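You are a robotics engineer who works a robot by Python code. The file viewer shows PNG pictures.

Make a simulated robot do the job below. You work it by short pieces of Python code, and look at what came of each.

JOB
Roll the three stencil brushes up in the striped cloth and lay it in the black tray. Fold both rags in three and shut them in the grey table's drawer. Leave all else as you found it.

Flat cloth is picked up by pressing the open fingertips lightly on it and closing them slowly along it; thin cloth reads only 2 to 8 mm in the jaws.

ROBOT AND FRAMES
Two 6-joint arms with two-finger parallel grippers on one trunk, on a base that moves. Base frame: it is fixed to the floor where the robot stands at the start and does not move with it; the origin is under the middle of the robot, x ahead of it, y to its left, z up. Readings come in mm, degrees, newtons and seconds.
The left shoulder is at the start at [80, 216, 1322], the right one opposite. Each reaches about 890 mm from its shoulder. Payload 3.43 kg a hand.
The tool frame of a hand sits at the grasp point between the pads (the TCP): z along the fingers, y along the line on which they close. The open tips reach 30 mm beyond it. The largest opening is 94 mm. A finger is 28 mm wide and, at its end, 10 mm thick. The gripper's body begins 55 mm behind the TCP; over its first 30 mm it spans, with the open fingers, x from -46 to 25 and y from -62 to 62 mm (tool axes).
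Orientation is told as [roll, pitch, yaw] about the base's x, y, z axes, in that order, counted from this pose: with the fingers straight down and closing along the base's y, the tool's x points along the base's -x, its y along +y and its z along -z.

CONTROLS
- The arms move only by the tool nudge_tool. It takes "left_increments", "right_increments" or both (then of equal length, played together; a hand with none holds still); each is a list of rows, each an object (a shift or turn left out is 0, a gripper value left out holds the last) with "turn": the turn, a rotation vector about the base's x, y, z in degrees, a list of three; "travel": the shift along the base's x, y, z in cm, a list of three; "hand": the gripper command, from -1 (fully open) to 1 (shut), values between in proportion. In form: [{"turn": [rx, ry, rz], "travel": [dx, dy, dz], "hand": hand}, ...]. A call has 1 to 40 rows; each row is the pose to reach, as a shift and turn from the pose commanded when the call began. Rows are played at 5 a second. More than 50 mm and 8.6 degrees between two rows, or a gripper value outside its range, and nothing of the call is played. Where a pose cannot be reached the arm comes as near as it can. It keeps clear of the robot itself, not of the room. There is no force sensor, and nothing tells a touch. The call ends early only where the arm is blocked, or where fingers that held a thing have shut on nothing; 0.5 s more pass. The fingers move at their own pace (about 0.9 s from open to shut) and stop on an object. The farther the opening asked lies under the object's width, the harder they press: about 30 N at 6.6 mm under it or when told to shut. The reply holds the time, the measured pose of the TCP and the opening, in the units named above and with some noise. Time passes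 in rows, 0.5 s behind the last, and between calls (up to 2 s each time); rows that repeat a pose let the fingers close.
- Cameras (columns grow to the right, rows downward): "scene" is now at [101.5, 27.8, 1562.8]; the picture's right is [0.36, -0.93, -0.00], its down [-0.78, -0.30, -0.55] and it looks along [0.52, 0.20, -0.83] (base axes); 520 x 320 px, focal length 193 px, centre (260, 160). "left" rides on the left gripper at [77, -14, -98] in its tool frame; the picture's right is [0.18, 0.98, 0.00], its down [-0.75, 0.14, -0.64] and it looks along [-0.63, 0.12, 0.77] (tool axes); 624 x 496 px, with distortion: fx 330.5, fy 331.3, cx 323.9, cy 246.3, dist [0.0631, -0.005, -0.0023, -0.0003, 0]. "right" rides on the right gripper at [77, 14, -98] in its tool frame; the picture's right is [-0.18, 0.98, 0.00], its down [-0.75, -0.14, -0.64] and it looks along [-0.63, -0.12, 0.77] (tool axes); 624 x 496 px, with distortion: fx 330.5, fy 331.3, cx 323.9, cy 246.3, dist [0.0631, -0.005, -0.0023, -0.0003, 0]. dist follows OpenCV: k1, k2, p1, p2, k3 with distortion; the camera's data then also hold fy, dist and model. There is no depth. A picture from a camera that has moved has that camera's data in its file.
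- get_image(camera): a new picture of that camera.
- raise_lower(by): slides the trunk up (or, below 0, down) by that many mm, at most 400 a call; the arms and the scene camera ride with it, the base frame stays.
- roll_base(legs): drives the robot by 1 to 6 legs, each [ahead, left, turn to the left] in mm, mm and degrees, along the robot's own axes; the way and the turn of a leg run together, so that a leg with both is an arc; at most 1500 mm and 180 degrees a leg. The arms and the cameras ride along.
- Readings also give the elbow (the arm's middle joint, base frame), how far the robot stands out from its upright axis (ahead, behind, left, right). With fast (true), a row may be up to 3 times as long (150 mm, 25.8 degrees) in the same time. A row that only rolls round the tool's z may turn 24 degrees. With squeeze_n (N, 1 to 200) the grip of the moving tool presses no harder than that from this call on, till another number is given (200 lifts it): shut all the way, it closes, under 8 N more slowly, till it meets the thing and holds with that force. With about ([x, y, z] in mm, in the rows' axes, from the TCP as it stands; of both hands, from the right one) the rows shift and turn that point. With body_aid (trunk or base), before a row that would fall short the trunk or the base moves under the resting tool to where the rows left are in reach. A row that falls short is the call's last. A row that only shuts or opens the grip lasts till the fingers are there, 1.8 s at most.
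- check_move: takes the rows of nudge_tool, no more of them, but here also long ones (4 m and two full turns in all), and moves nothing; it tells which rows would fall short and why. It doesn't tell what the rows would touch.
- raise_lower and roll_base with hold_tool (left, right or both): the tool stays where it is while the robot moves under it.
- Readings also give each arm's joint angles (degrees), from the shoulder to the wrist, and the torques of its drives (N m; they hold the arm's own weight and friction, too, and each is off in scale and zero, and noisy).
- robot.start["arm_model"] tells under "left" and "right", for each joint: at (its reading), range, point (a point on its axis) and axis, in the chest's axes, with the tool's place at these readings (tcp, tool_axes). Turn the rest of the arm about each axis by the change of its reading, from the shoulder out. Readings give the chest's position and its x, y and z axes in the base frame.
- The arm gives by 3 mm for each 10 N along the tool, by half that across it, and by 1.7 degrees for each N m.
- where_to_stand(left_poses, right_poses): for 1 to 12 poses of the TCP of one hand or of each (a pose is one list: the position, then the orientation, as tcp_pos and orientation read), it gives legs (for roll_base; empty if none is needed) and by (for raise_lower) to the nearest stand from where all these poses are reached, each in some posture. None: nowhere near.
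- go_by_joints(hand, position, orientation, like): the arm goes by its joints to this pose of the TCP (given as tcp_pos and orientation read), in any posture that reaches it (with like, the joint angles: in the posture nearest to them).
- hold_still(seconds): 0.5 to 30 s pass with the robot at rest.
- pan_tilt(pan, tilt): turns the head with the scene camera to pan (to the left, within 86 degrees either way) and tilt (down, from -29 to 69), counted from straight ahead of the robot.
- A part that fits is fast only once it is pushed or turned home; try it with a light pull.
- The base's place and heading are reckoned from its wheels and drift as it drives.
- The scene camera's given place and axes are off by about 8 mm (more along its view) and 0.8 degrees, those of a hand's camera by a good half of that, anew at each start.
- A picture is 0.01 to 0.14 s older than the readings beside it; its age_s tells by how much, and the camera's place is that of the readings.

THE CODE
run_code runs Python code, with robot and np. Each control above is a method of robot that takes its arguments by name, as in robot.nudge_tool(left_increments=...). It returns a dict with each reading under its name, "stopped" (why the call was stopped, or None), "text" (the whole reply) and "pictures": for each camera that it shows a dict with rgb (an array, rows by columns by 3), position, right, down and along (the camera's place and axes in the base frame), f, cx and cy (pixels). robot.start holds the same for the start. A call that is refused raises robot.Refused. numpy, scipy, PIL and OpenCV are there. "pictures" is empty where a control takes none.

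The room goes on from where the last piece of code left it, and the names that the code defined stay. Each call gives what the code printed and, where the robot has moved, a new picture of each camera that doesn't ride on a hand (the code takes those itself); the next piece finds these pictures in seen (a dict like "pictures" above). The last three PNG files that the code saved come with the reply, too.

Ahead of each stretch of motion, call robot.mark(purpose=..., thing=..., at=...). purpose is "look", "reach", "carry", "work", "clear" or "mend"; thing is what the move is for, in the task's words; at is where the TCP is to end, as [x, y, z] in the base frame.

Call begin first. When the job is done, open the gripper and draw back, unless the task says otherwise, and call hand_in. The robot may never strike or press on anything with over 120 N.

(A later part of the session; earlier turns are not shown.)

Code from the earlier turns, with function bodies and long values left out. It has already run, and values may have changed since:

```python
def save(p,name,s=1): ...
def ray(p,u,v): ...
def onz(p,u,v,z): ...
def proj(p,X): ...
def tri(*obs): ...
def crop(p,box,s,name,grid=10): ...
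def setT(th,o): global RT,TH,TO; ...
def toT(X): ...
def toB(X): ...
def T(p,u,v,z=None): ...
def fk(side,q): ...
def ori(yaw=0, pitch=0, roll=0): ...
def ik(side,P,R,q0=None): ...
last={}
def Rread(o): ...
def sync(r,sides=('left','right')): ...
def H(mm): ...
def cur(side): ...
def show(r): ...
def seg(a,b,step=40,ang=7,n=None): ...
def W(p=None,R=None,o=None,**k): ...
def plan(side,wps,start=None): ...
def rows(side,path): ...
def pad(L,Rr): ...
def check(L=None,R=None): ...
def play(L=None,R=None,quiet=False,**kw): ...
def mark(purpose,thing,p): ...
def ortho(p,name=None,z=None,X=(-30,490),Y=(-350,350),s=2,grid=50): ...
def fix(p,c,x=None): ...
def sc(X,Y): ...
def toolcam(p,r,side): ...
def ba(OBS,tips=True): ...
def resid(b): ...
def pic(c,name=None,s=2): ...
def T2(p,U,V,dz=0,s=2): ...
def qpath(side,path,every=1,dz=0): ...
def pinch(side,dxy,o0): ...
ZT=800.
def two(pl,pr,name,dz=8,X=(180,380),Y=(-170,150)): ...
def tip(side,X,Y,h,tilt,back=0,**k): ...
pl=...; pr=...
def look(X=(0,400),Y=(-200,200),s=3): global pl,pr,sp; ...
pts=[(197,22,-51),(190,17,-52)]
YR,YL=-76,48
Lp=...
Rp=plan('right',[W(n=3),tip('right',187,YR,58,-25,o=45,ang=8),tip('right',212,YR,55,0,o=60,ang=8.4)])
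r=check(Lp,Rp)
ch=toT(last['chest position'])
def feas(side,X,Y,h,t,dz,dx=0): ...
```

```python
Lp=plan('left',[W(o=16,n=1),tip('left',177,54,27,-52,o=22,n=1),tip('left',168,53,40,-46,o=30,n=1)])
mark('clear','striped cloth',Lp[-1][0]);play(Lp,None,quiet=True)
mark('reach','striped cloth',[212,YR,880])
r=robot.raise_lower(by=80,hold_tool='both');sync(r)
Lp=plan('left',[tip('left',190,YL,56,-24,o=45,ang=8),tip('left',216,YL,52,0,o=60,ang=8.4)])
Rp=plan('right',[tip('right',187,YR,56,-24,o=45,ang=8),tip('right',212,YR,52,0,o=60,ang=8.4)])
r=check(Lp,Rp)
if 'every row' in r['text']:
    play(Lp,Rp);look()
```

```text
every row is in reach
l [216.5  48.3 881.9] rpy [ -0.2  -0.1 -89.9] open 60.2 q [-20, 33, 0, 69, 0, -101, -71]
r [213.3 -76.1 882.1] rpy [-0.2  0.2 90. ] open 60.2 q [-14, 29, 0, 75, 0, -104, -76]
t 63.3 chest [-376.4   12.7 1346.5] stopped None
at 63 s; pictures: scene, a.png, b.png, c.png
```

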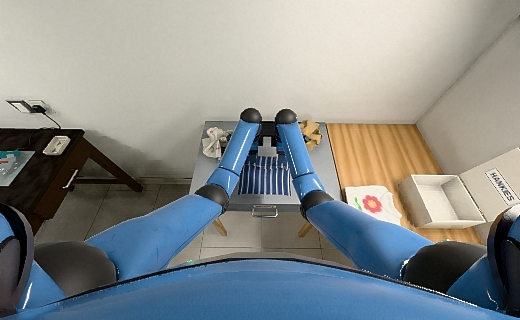

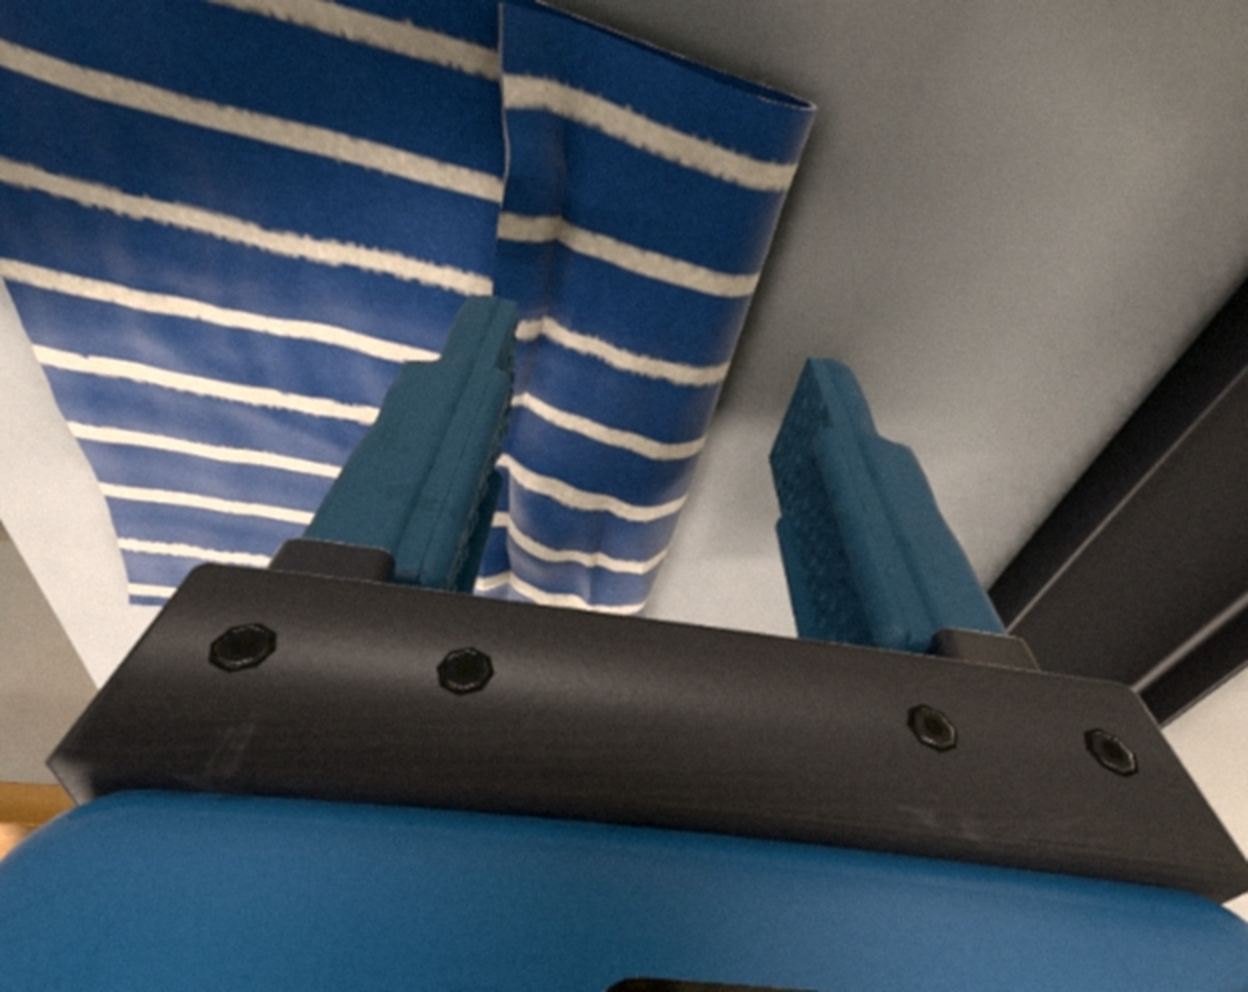

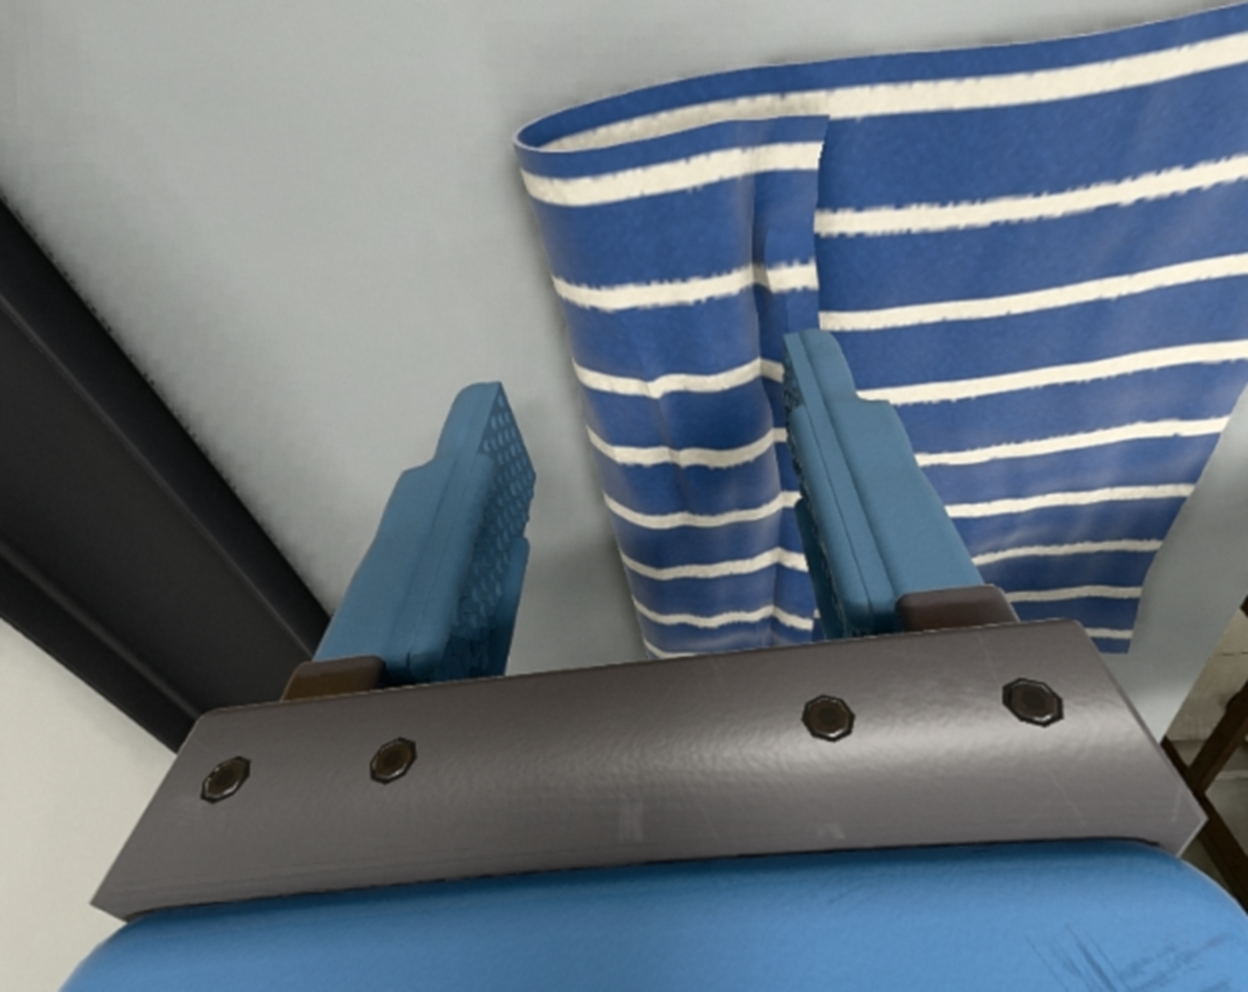

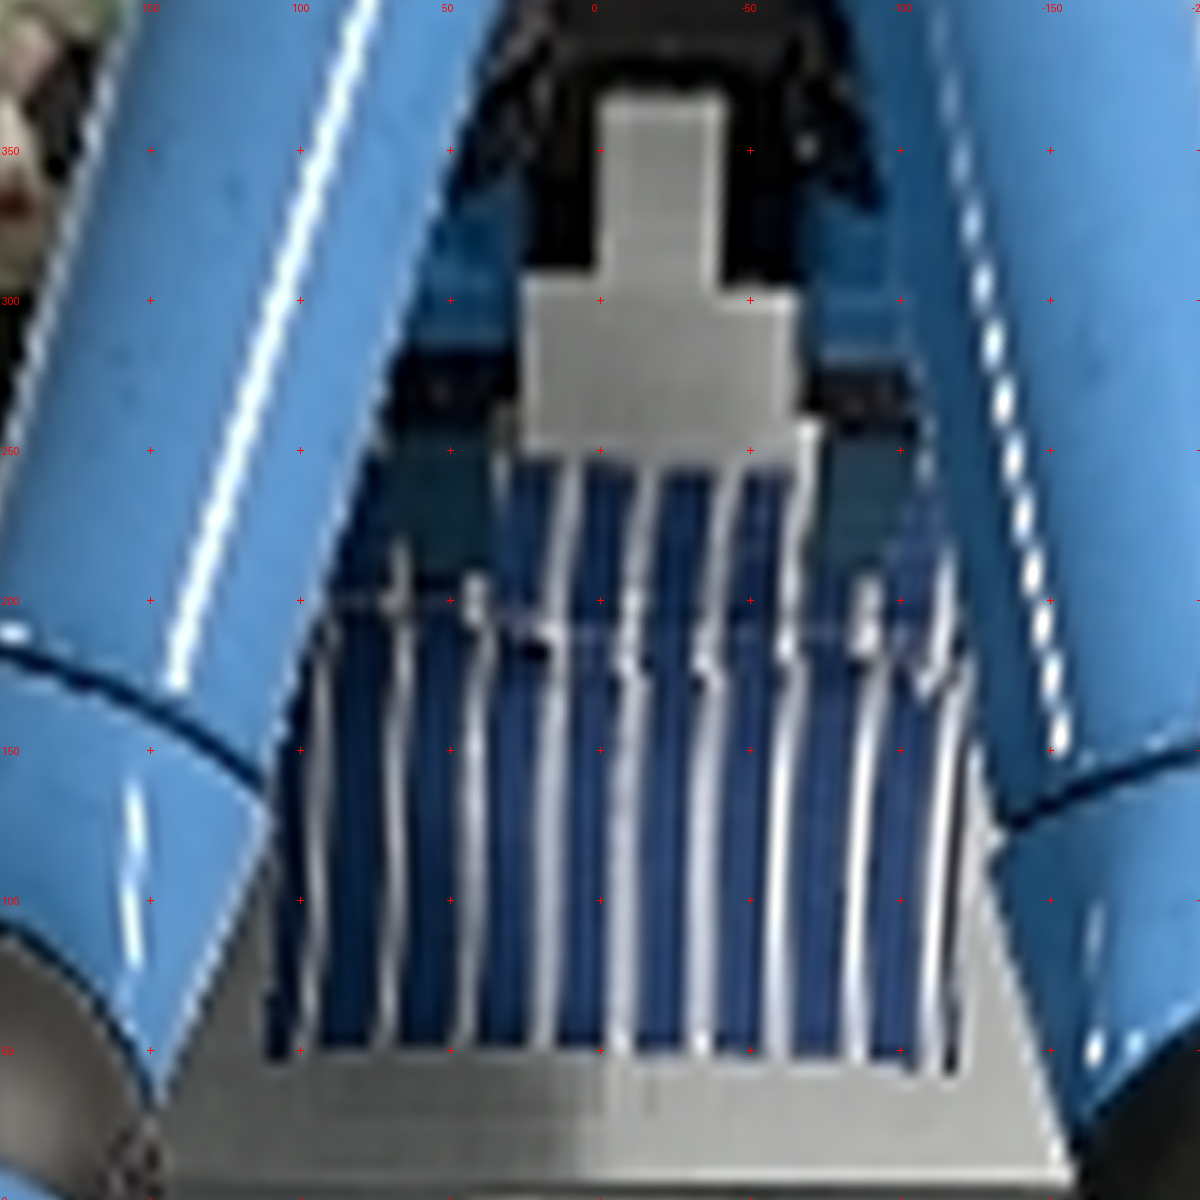

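```python
two(pl,pr,'c.png',dz=9,X=(130,290))
```

```text
at 63 s; pictures: c.png
```

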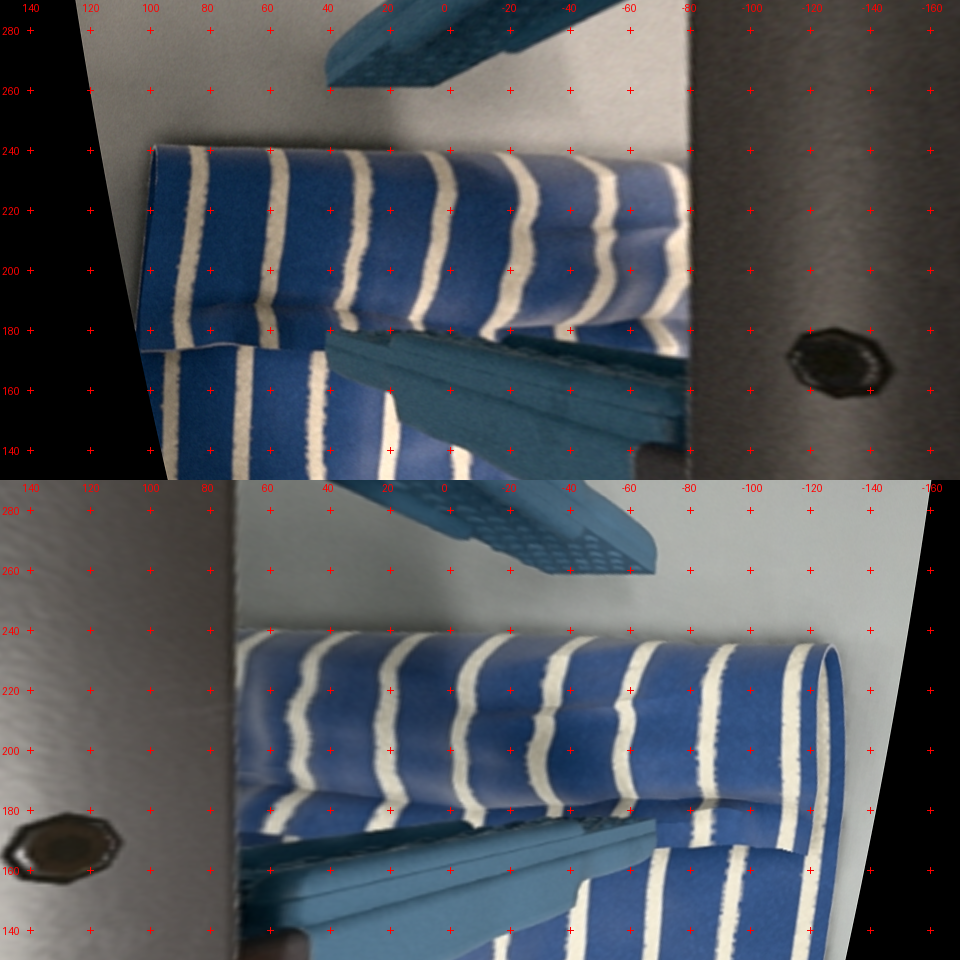

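```python
YR,YL=-72,44
YAW=dict(left=-91.5,right=88.5)
Lp=plan('left',[tip('left',214,YL,22,0,o=64,n=1),tip('left',214,YL,5.5,0,n=2),tip('left',212,YL,5.5,0,o=55,n=1),tip('left',208,YL,5.5,0,o=45,n=1),tip('left',206,YL,5.5,0,o=35,n=1),W(n=2)])
Rp=plan('right',[tip('right',209.5,YR,22,0,o=64,n=1),tip('right',209.5,YR,5.5,0,n=2),tip('right',207.5,YR,5.5,0,o=55,n=1),tip('right',204,YR,5.5,0,o=45,n=1),tip('right',202.5,YR,5.5,0,o=35,n=1),W(n=2)])
r=check(Lp,Rp)
if 'every row' in r['text']:
    mark('reach','striped cloth with the brushes',Rp[-1][0]);play(Lp,Rp,squeeze_n=12);look()
```

```text
every row is in reach
l [206.1  43.8 835.6] rpy [ -0.3   0.  -91.4] open 36.5 q [-20, 31, 0, 63, 0, -94, -71]
r [203.7 -72.  835.1] rpy [-0.1  0.2 88.4] open 36.5 q [-14, 27, 0, 70, 0, -97, -74]
t 65.4 chest [-376.7   12.7 1346.5] stopped None
at 65 s; pictures: scene, a.png, b.png, c.png
```

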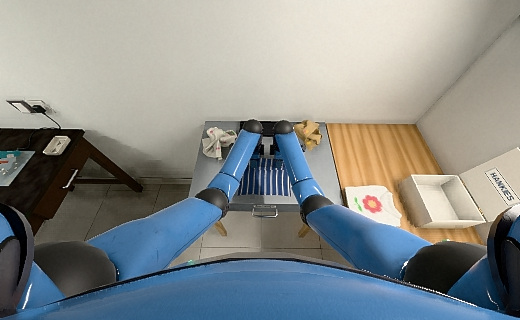

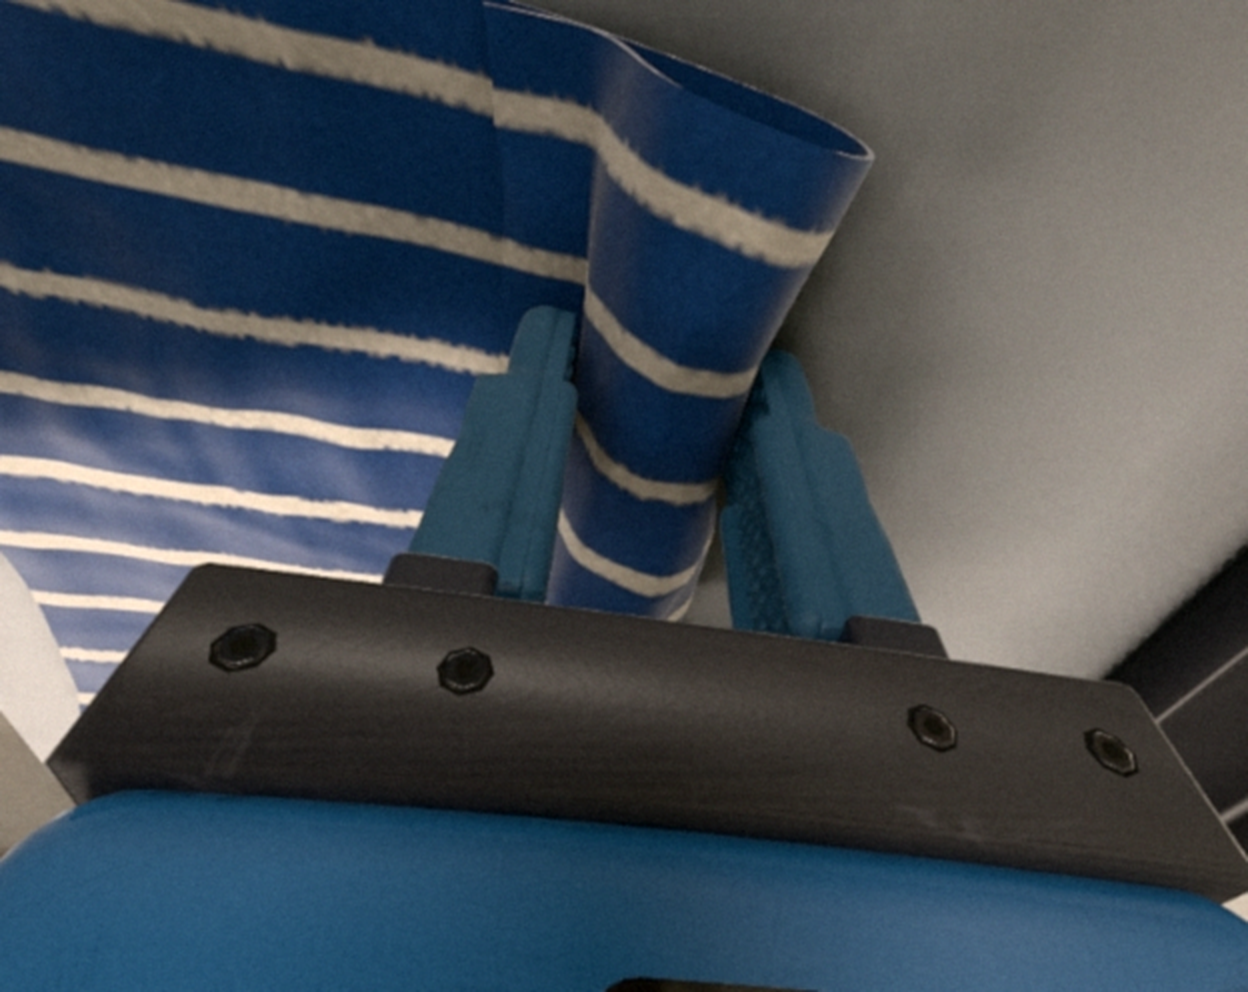

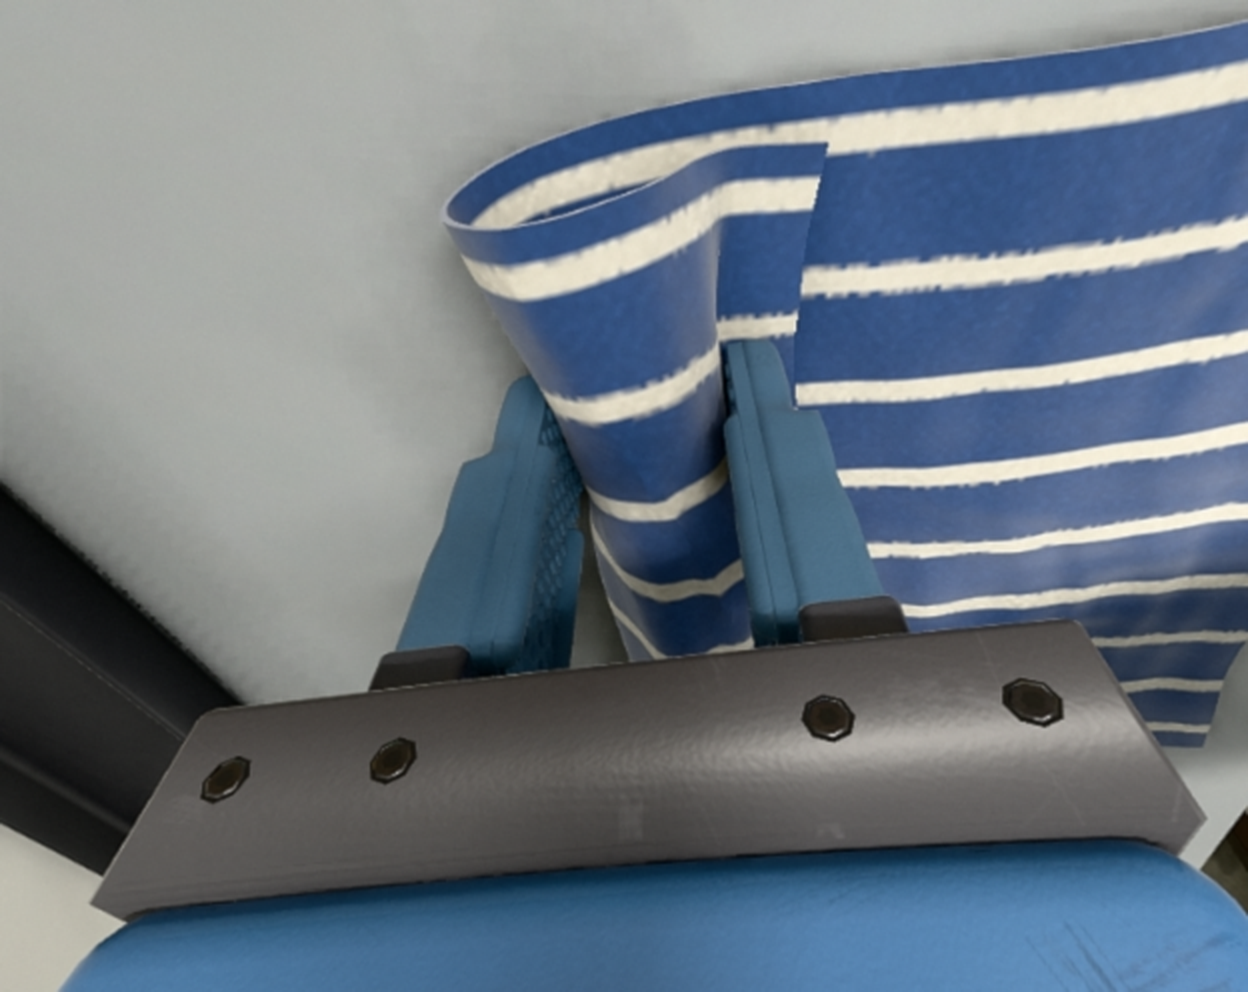

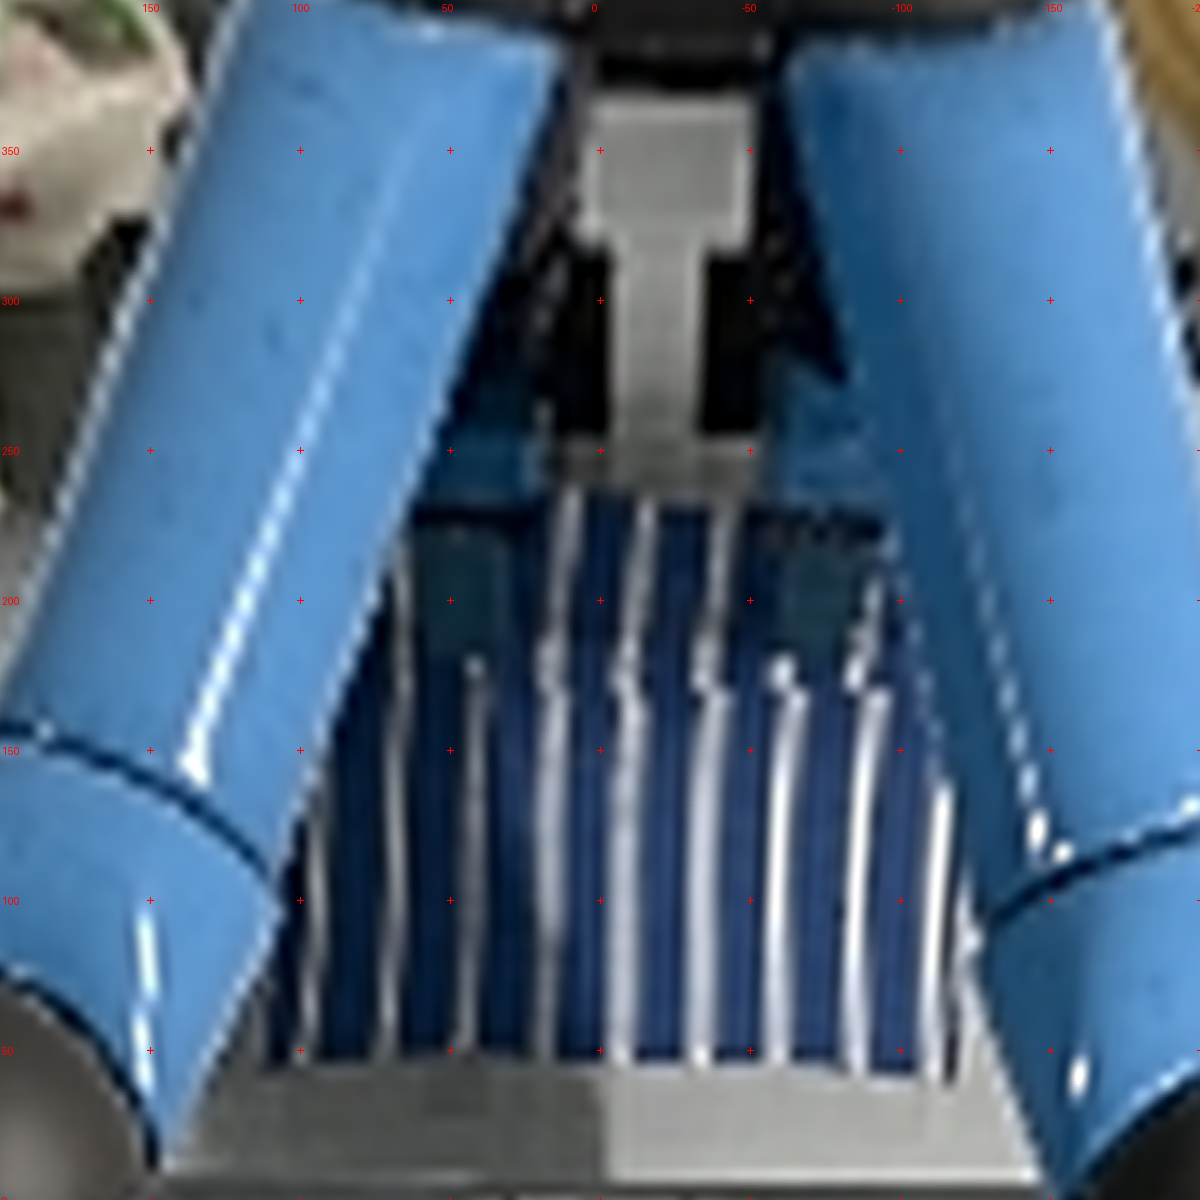

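```python
def rollpath(side,X0,X1,Y,h0,h1,t0,t1,back,o=None,pw=0.8):
    n=int(np.ceil(abs(t1-t0)/8.3))
    return [tip(side,X0+(X1-X0)*k/n,Y,h0+(h1-h0)*(k/n)**pw,t0+(t1-t0)*k/n,back=-back,o=o,n=1) for k in range(1,n+1)]
# tip(): point given lies `-back` behind the tips
def tip(side,X,Y,h,tilt,back=0,**k):
    R=ori(YAW[side],tilt);return W(np.array([X,Y,ZT+h])-R[:,2]*(30+back),R,**k)
Lp=plan('left',[W(o=31,n=1)]+rollpath('left',206,184,YL,14,36,0,-65,8.5));Rp=plan('right',[W(o=31,n=1)]+rollpath('right',203,181,YR,14,36,0,-65,8.5))
print([x[0] for x in Lp])
r=check(Lp,Rp)
if 'every row' in r['text']:
    mark('work','striped cloth with the brushes',Rp[-1][0]);play(Lp,Rp);look()
```

```text
[array([206. ,  44. , 835.5]), array([200.2,  44. , 839.5]), array([194.5,  44. , 841.9]), array([188.9,  44. , 843.6]), array([183.4,  44. , 844.8]), array([178.3,  44. , 845.4]), array([173.3,  44. , 845.7]), array([168.7,  44. , 845.5]), array([164.5,  44. , 845.1])]
every row is in reach
l [164.8  43.9 846. ] rpy [ 65.    1.5 -90.4] open 29.7 q [-34, -3, 0, 91, -52, -40, -31]
r [162.3 -72.7 845.2] rpy [-65.1  -1.4  89.2] open 29.7 q [-25, -8, 0, 96, -46, -33, -36]
t 68.7 chest [-376.8   12.6 1346.5] stopped None
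at 69 s; pictures: scene, a.png, b.png, c.png
```

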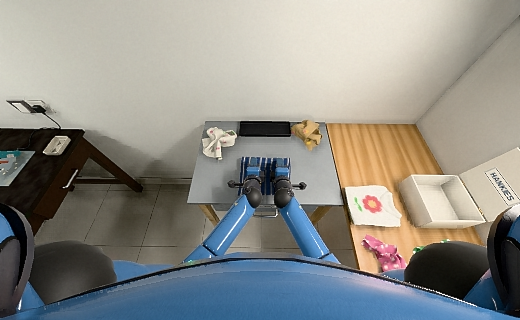

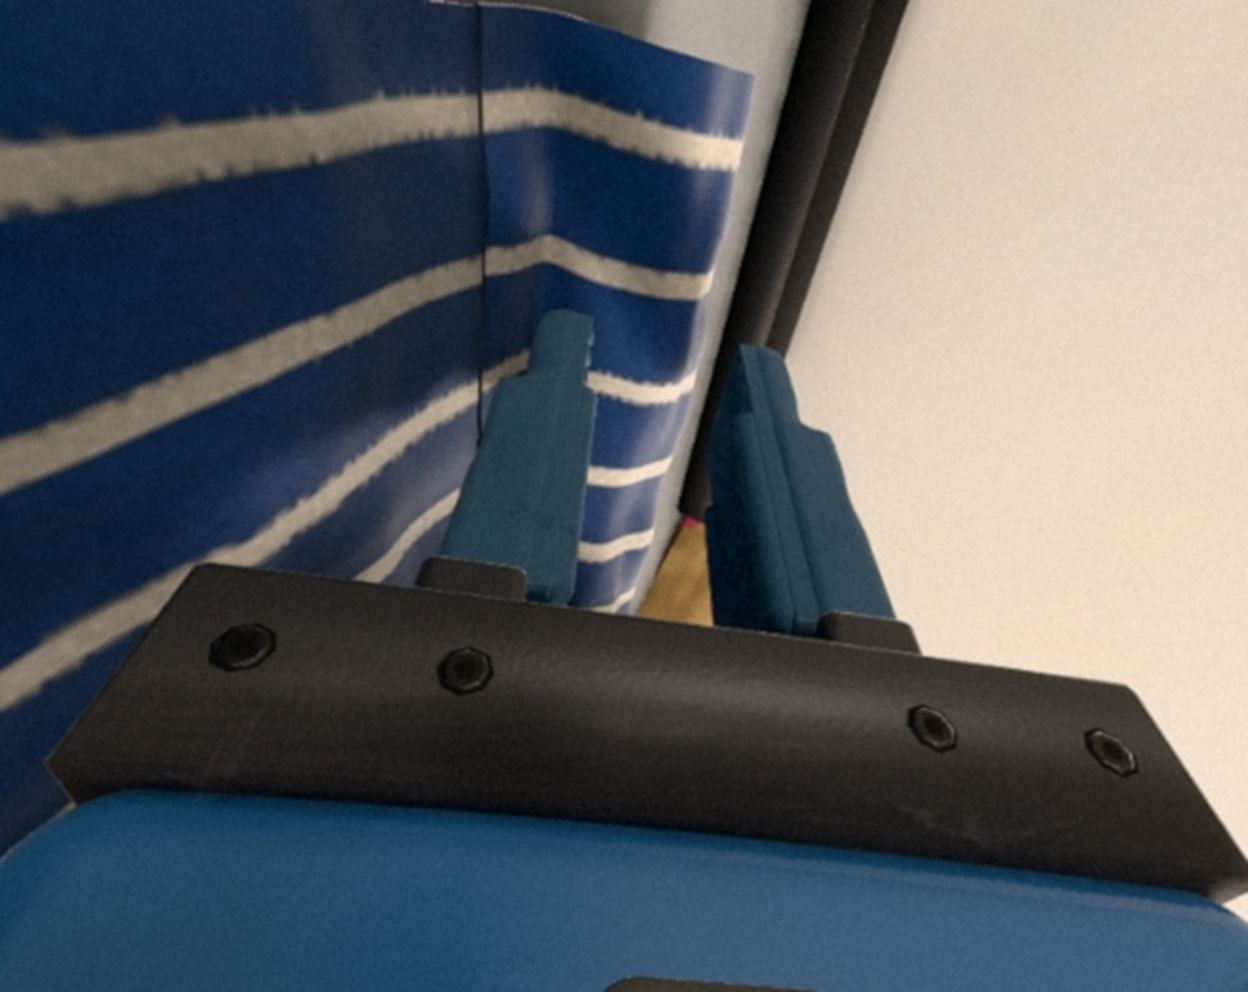

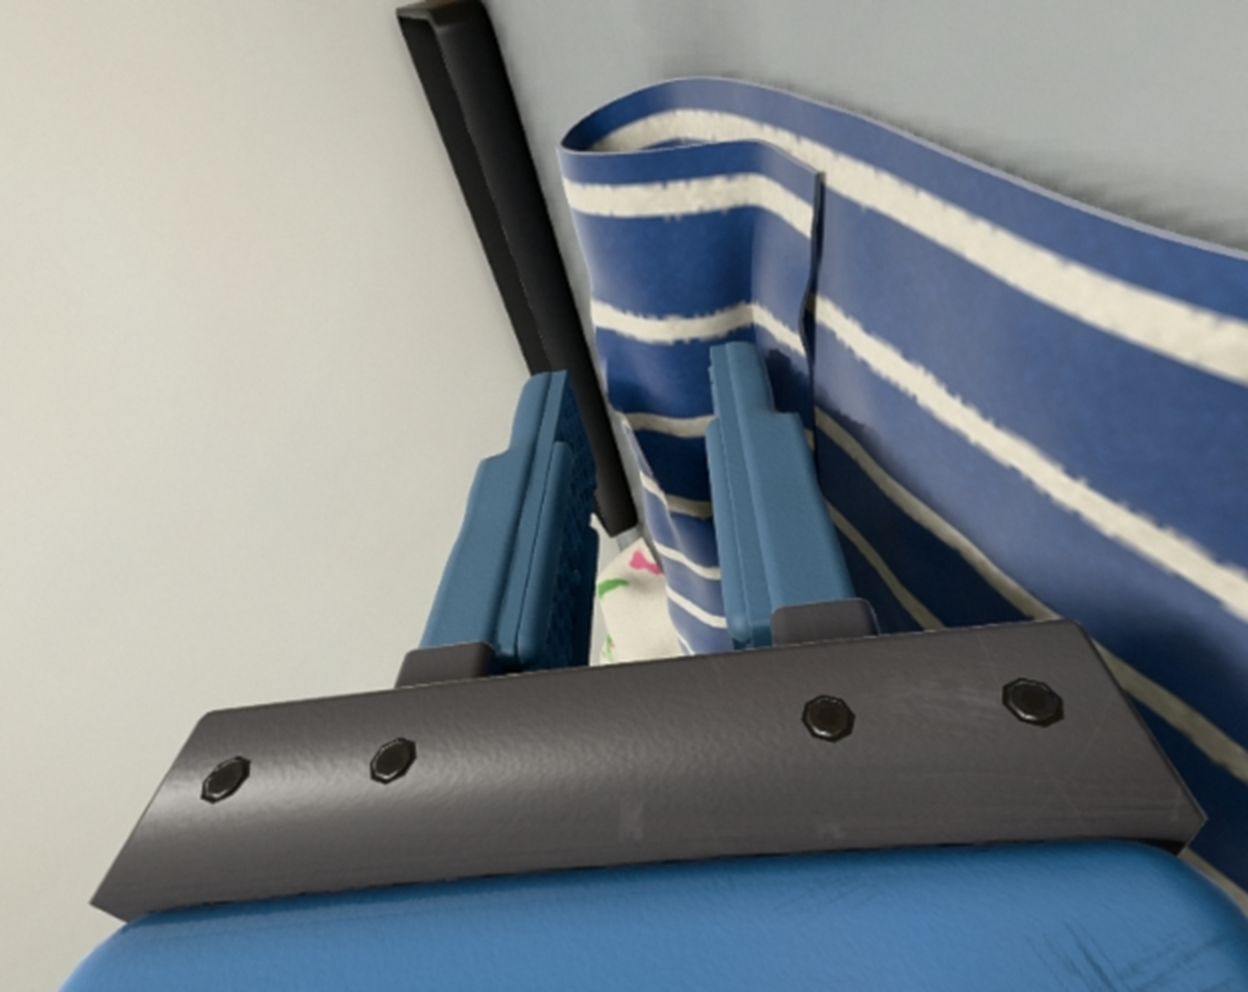

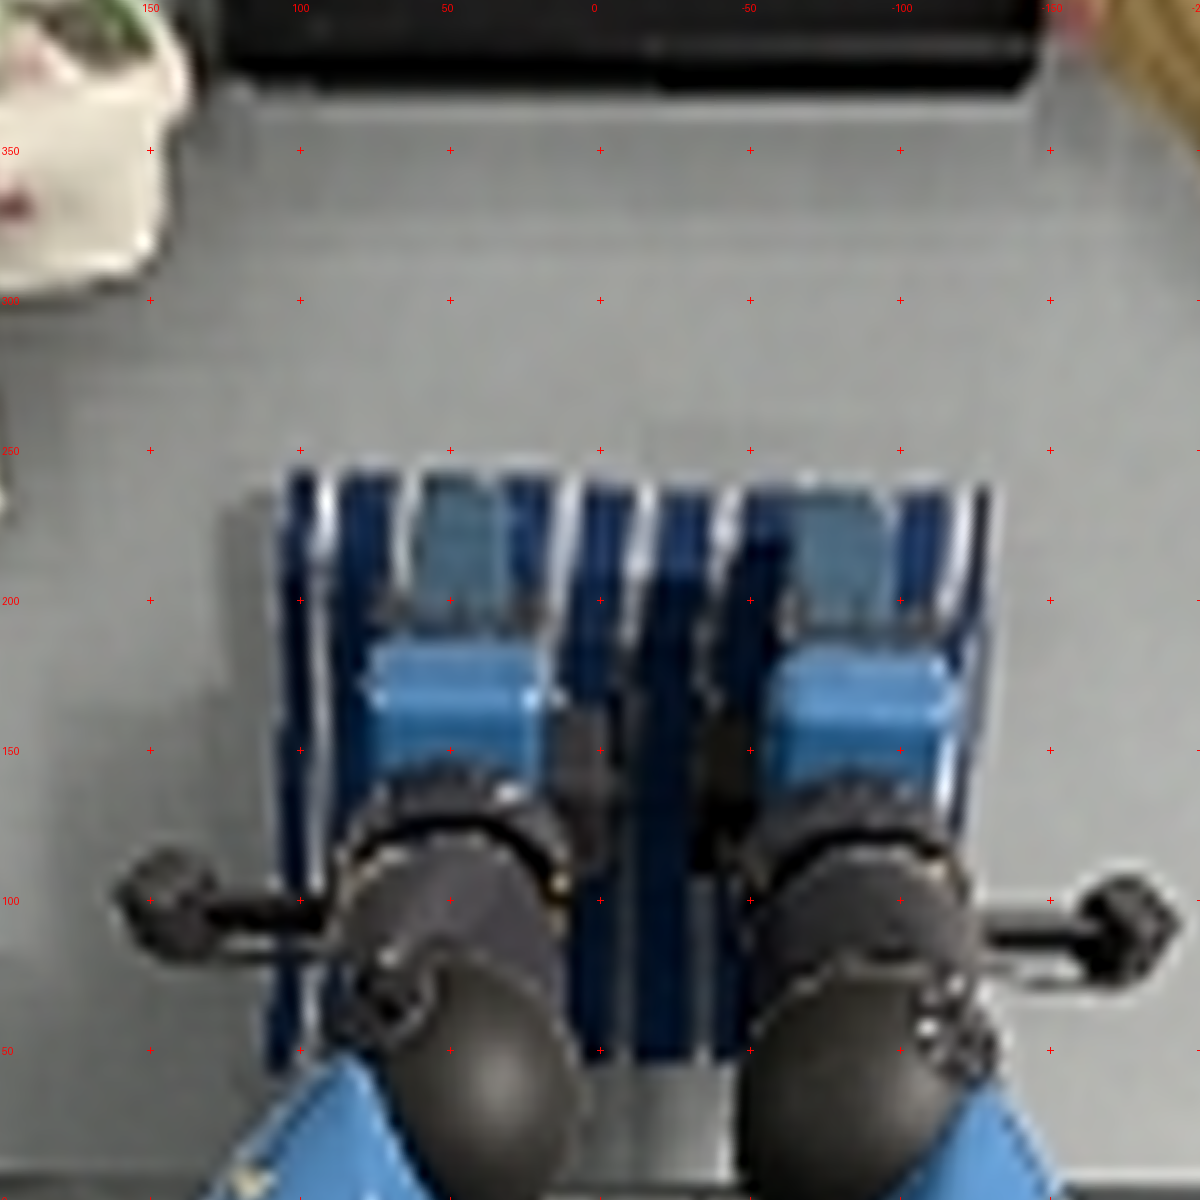

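```python
Lp=plan('left',[tip('left',190,YL,44,-40,o=50,ang=8.4),tip('left',212,YL,42,0,o=64,ang=8.4)])
Rp=plan('right',[tip('right',187,YR,44,-40,o=50,ang=8.4),tip('right',208,YR,42,0,o=64,ang=8.4)])
r=check(Lp,Rp)
if 'every row' in r['text']:
    mark('mend','striped cloth with the brushes',Rp[-1][0]);play(Lp,Rp);look();two(pl,pr,'c.png',dz=9,X=(130,290))
```

```text
every row is in reach
l [212.6  44.1 872.8] rpy [ -0.1   0.3 -91.5] open 64.5 q [-20, 32, 0, 68, 0, -100, -72]
r [208.6 -71.7 872.5] rpy [-0.2  0.1 88.3] open 64.5 q [-14, 28, 0, 75, 0, -103, -74]
t 71.3 chest [-376.4   12.7 1346.5] stopped None
at 71 s; pictures: scene, a.png, b.png, c.png
```

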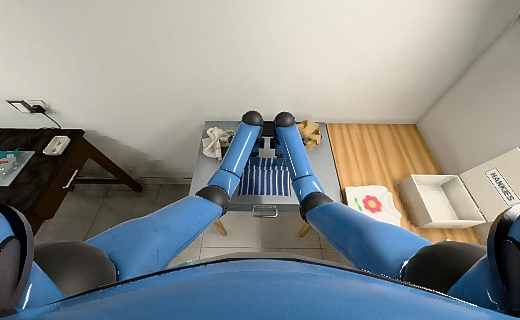

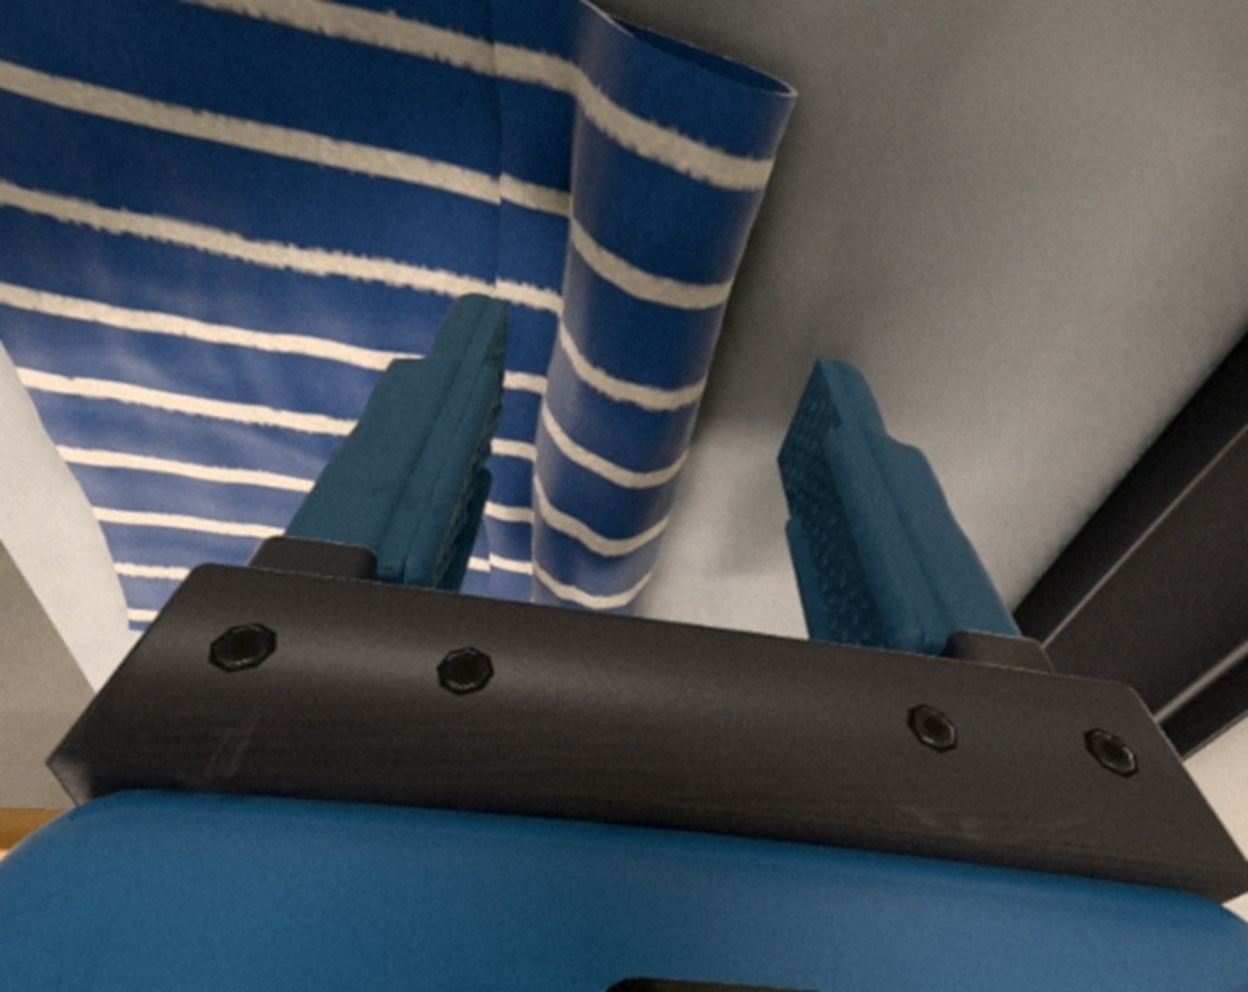

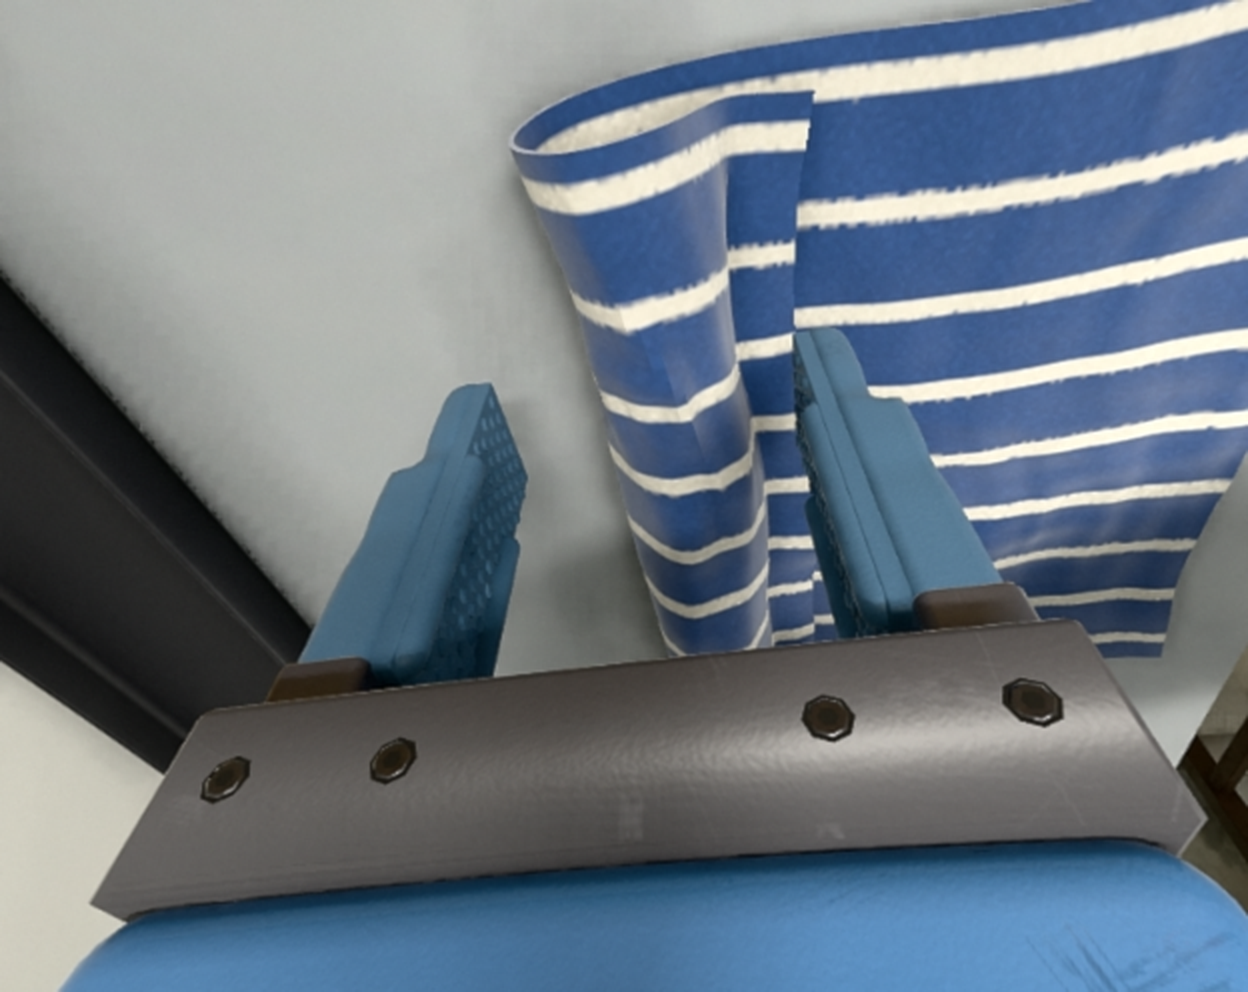

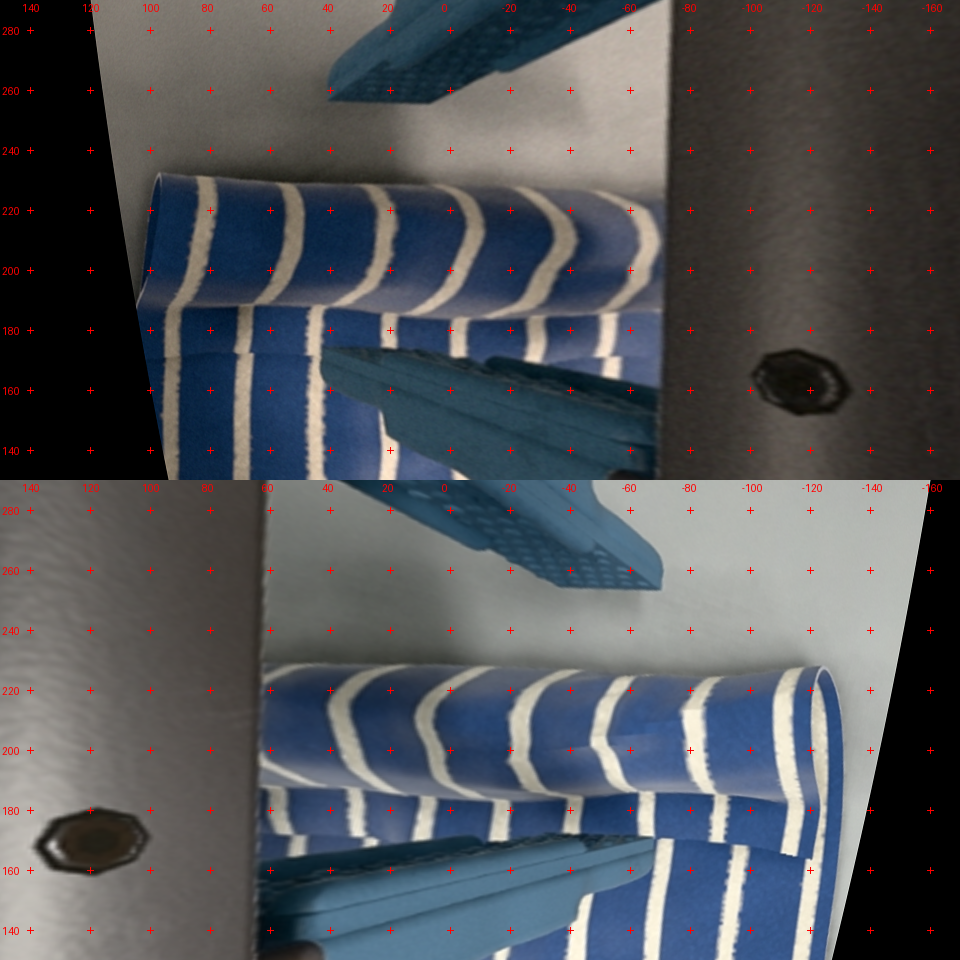

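```python
YR,YL=-70,42
Lp=plan('left',[tip('left',209,YL,16,2,o=50,n=1),tip('left',208.5,YL,2.2,3,n=2),W(o=0,n=1)])
Rp=plan('right',[tip('right',206,YR,16,2,o=50,n=1),tip('right',205.5,YR,2.2,3,n=2),W(o=0,n=1)])
r=check(Lp,Rp)
if 'every row' in r['text']:
    mark('mend','striped cloth with the brushes',Rp[-1][0]);r=play(Lp,Rp,squeeze_n=10);look();print(r['left_joint torques'],r['right_joint torques'])
```

```text
every row is in reach
l [210.5  42.1 833.6] rpy [ -3.1  -0.2 -91.4] open 29.7 q [-20, 34, 0, 57, 1, -94, -72]
r [207.1 -70.4 833.5] rpy [ 2.9  0.2 88.5] open 30.0 q [-14, 30, 0, 65, 1, -98, -74]
t 74.5 chest [-377.    12.7 1346.6] stopped None
[-0.14, 15.51, 0.03, 7.52, 0.15, -0.07, 0.03] [-1.61, 18.07, 0.34, 7.31, -0.01, 0.04, 0.24]
at 74 s; pictures: scene, a.png, b.png, c.png
```

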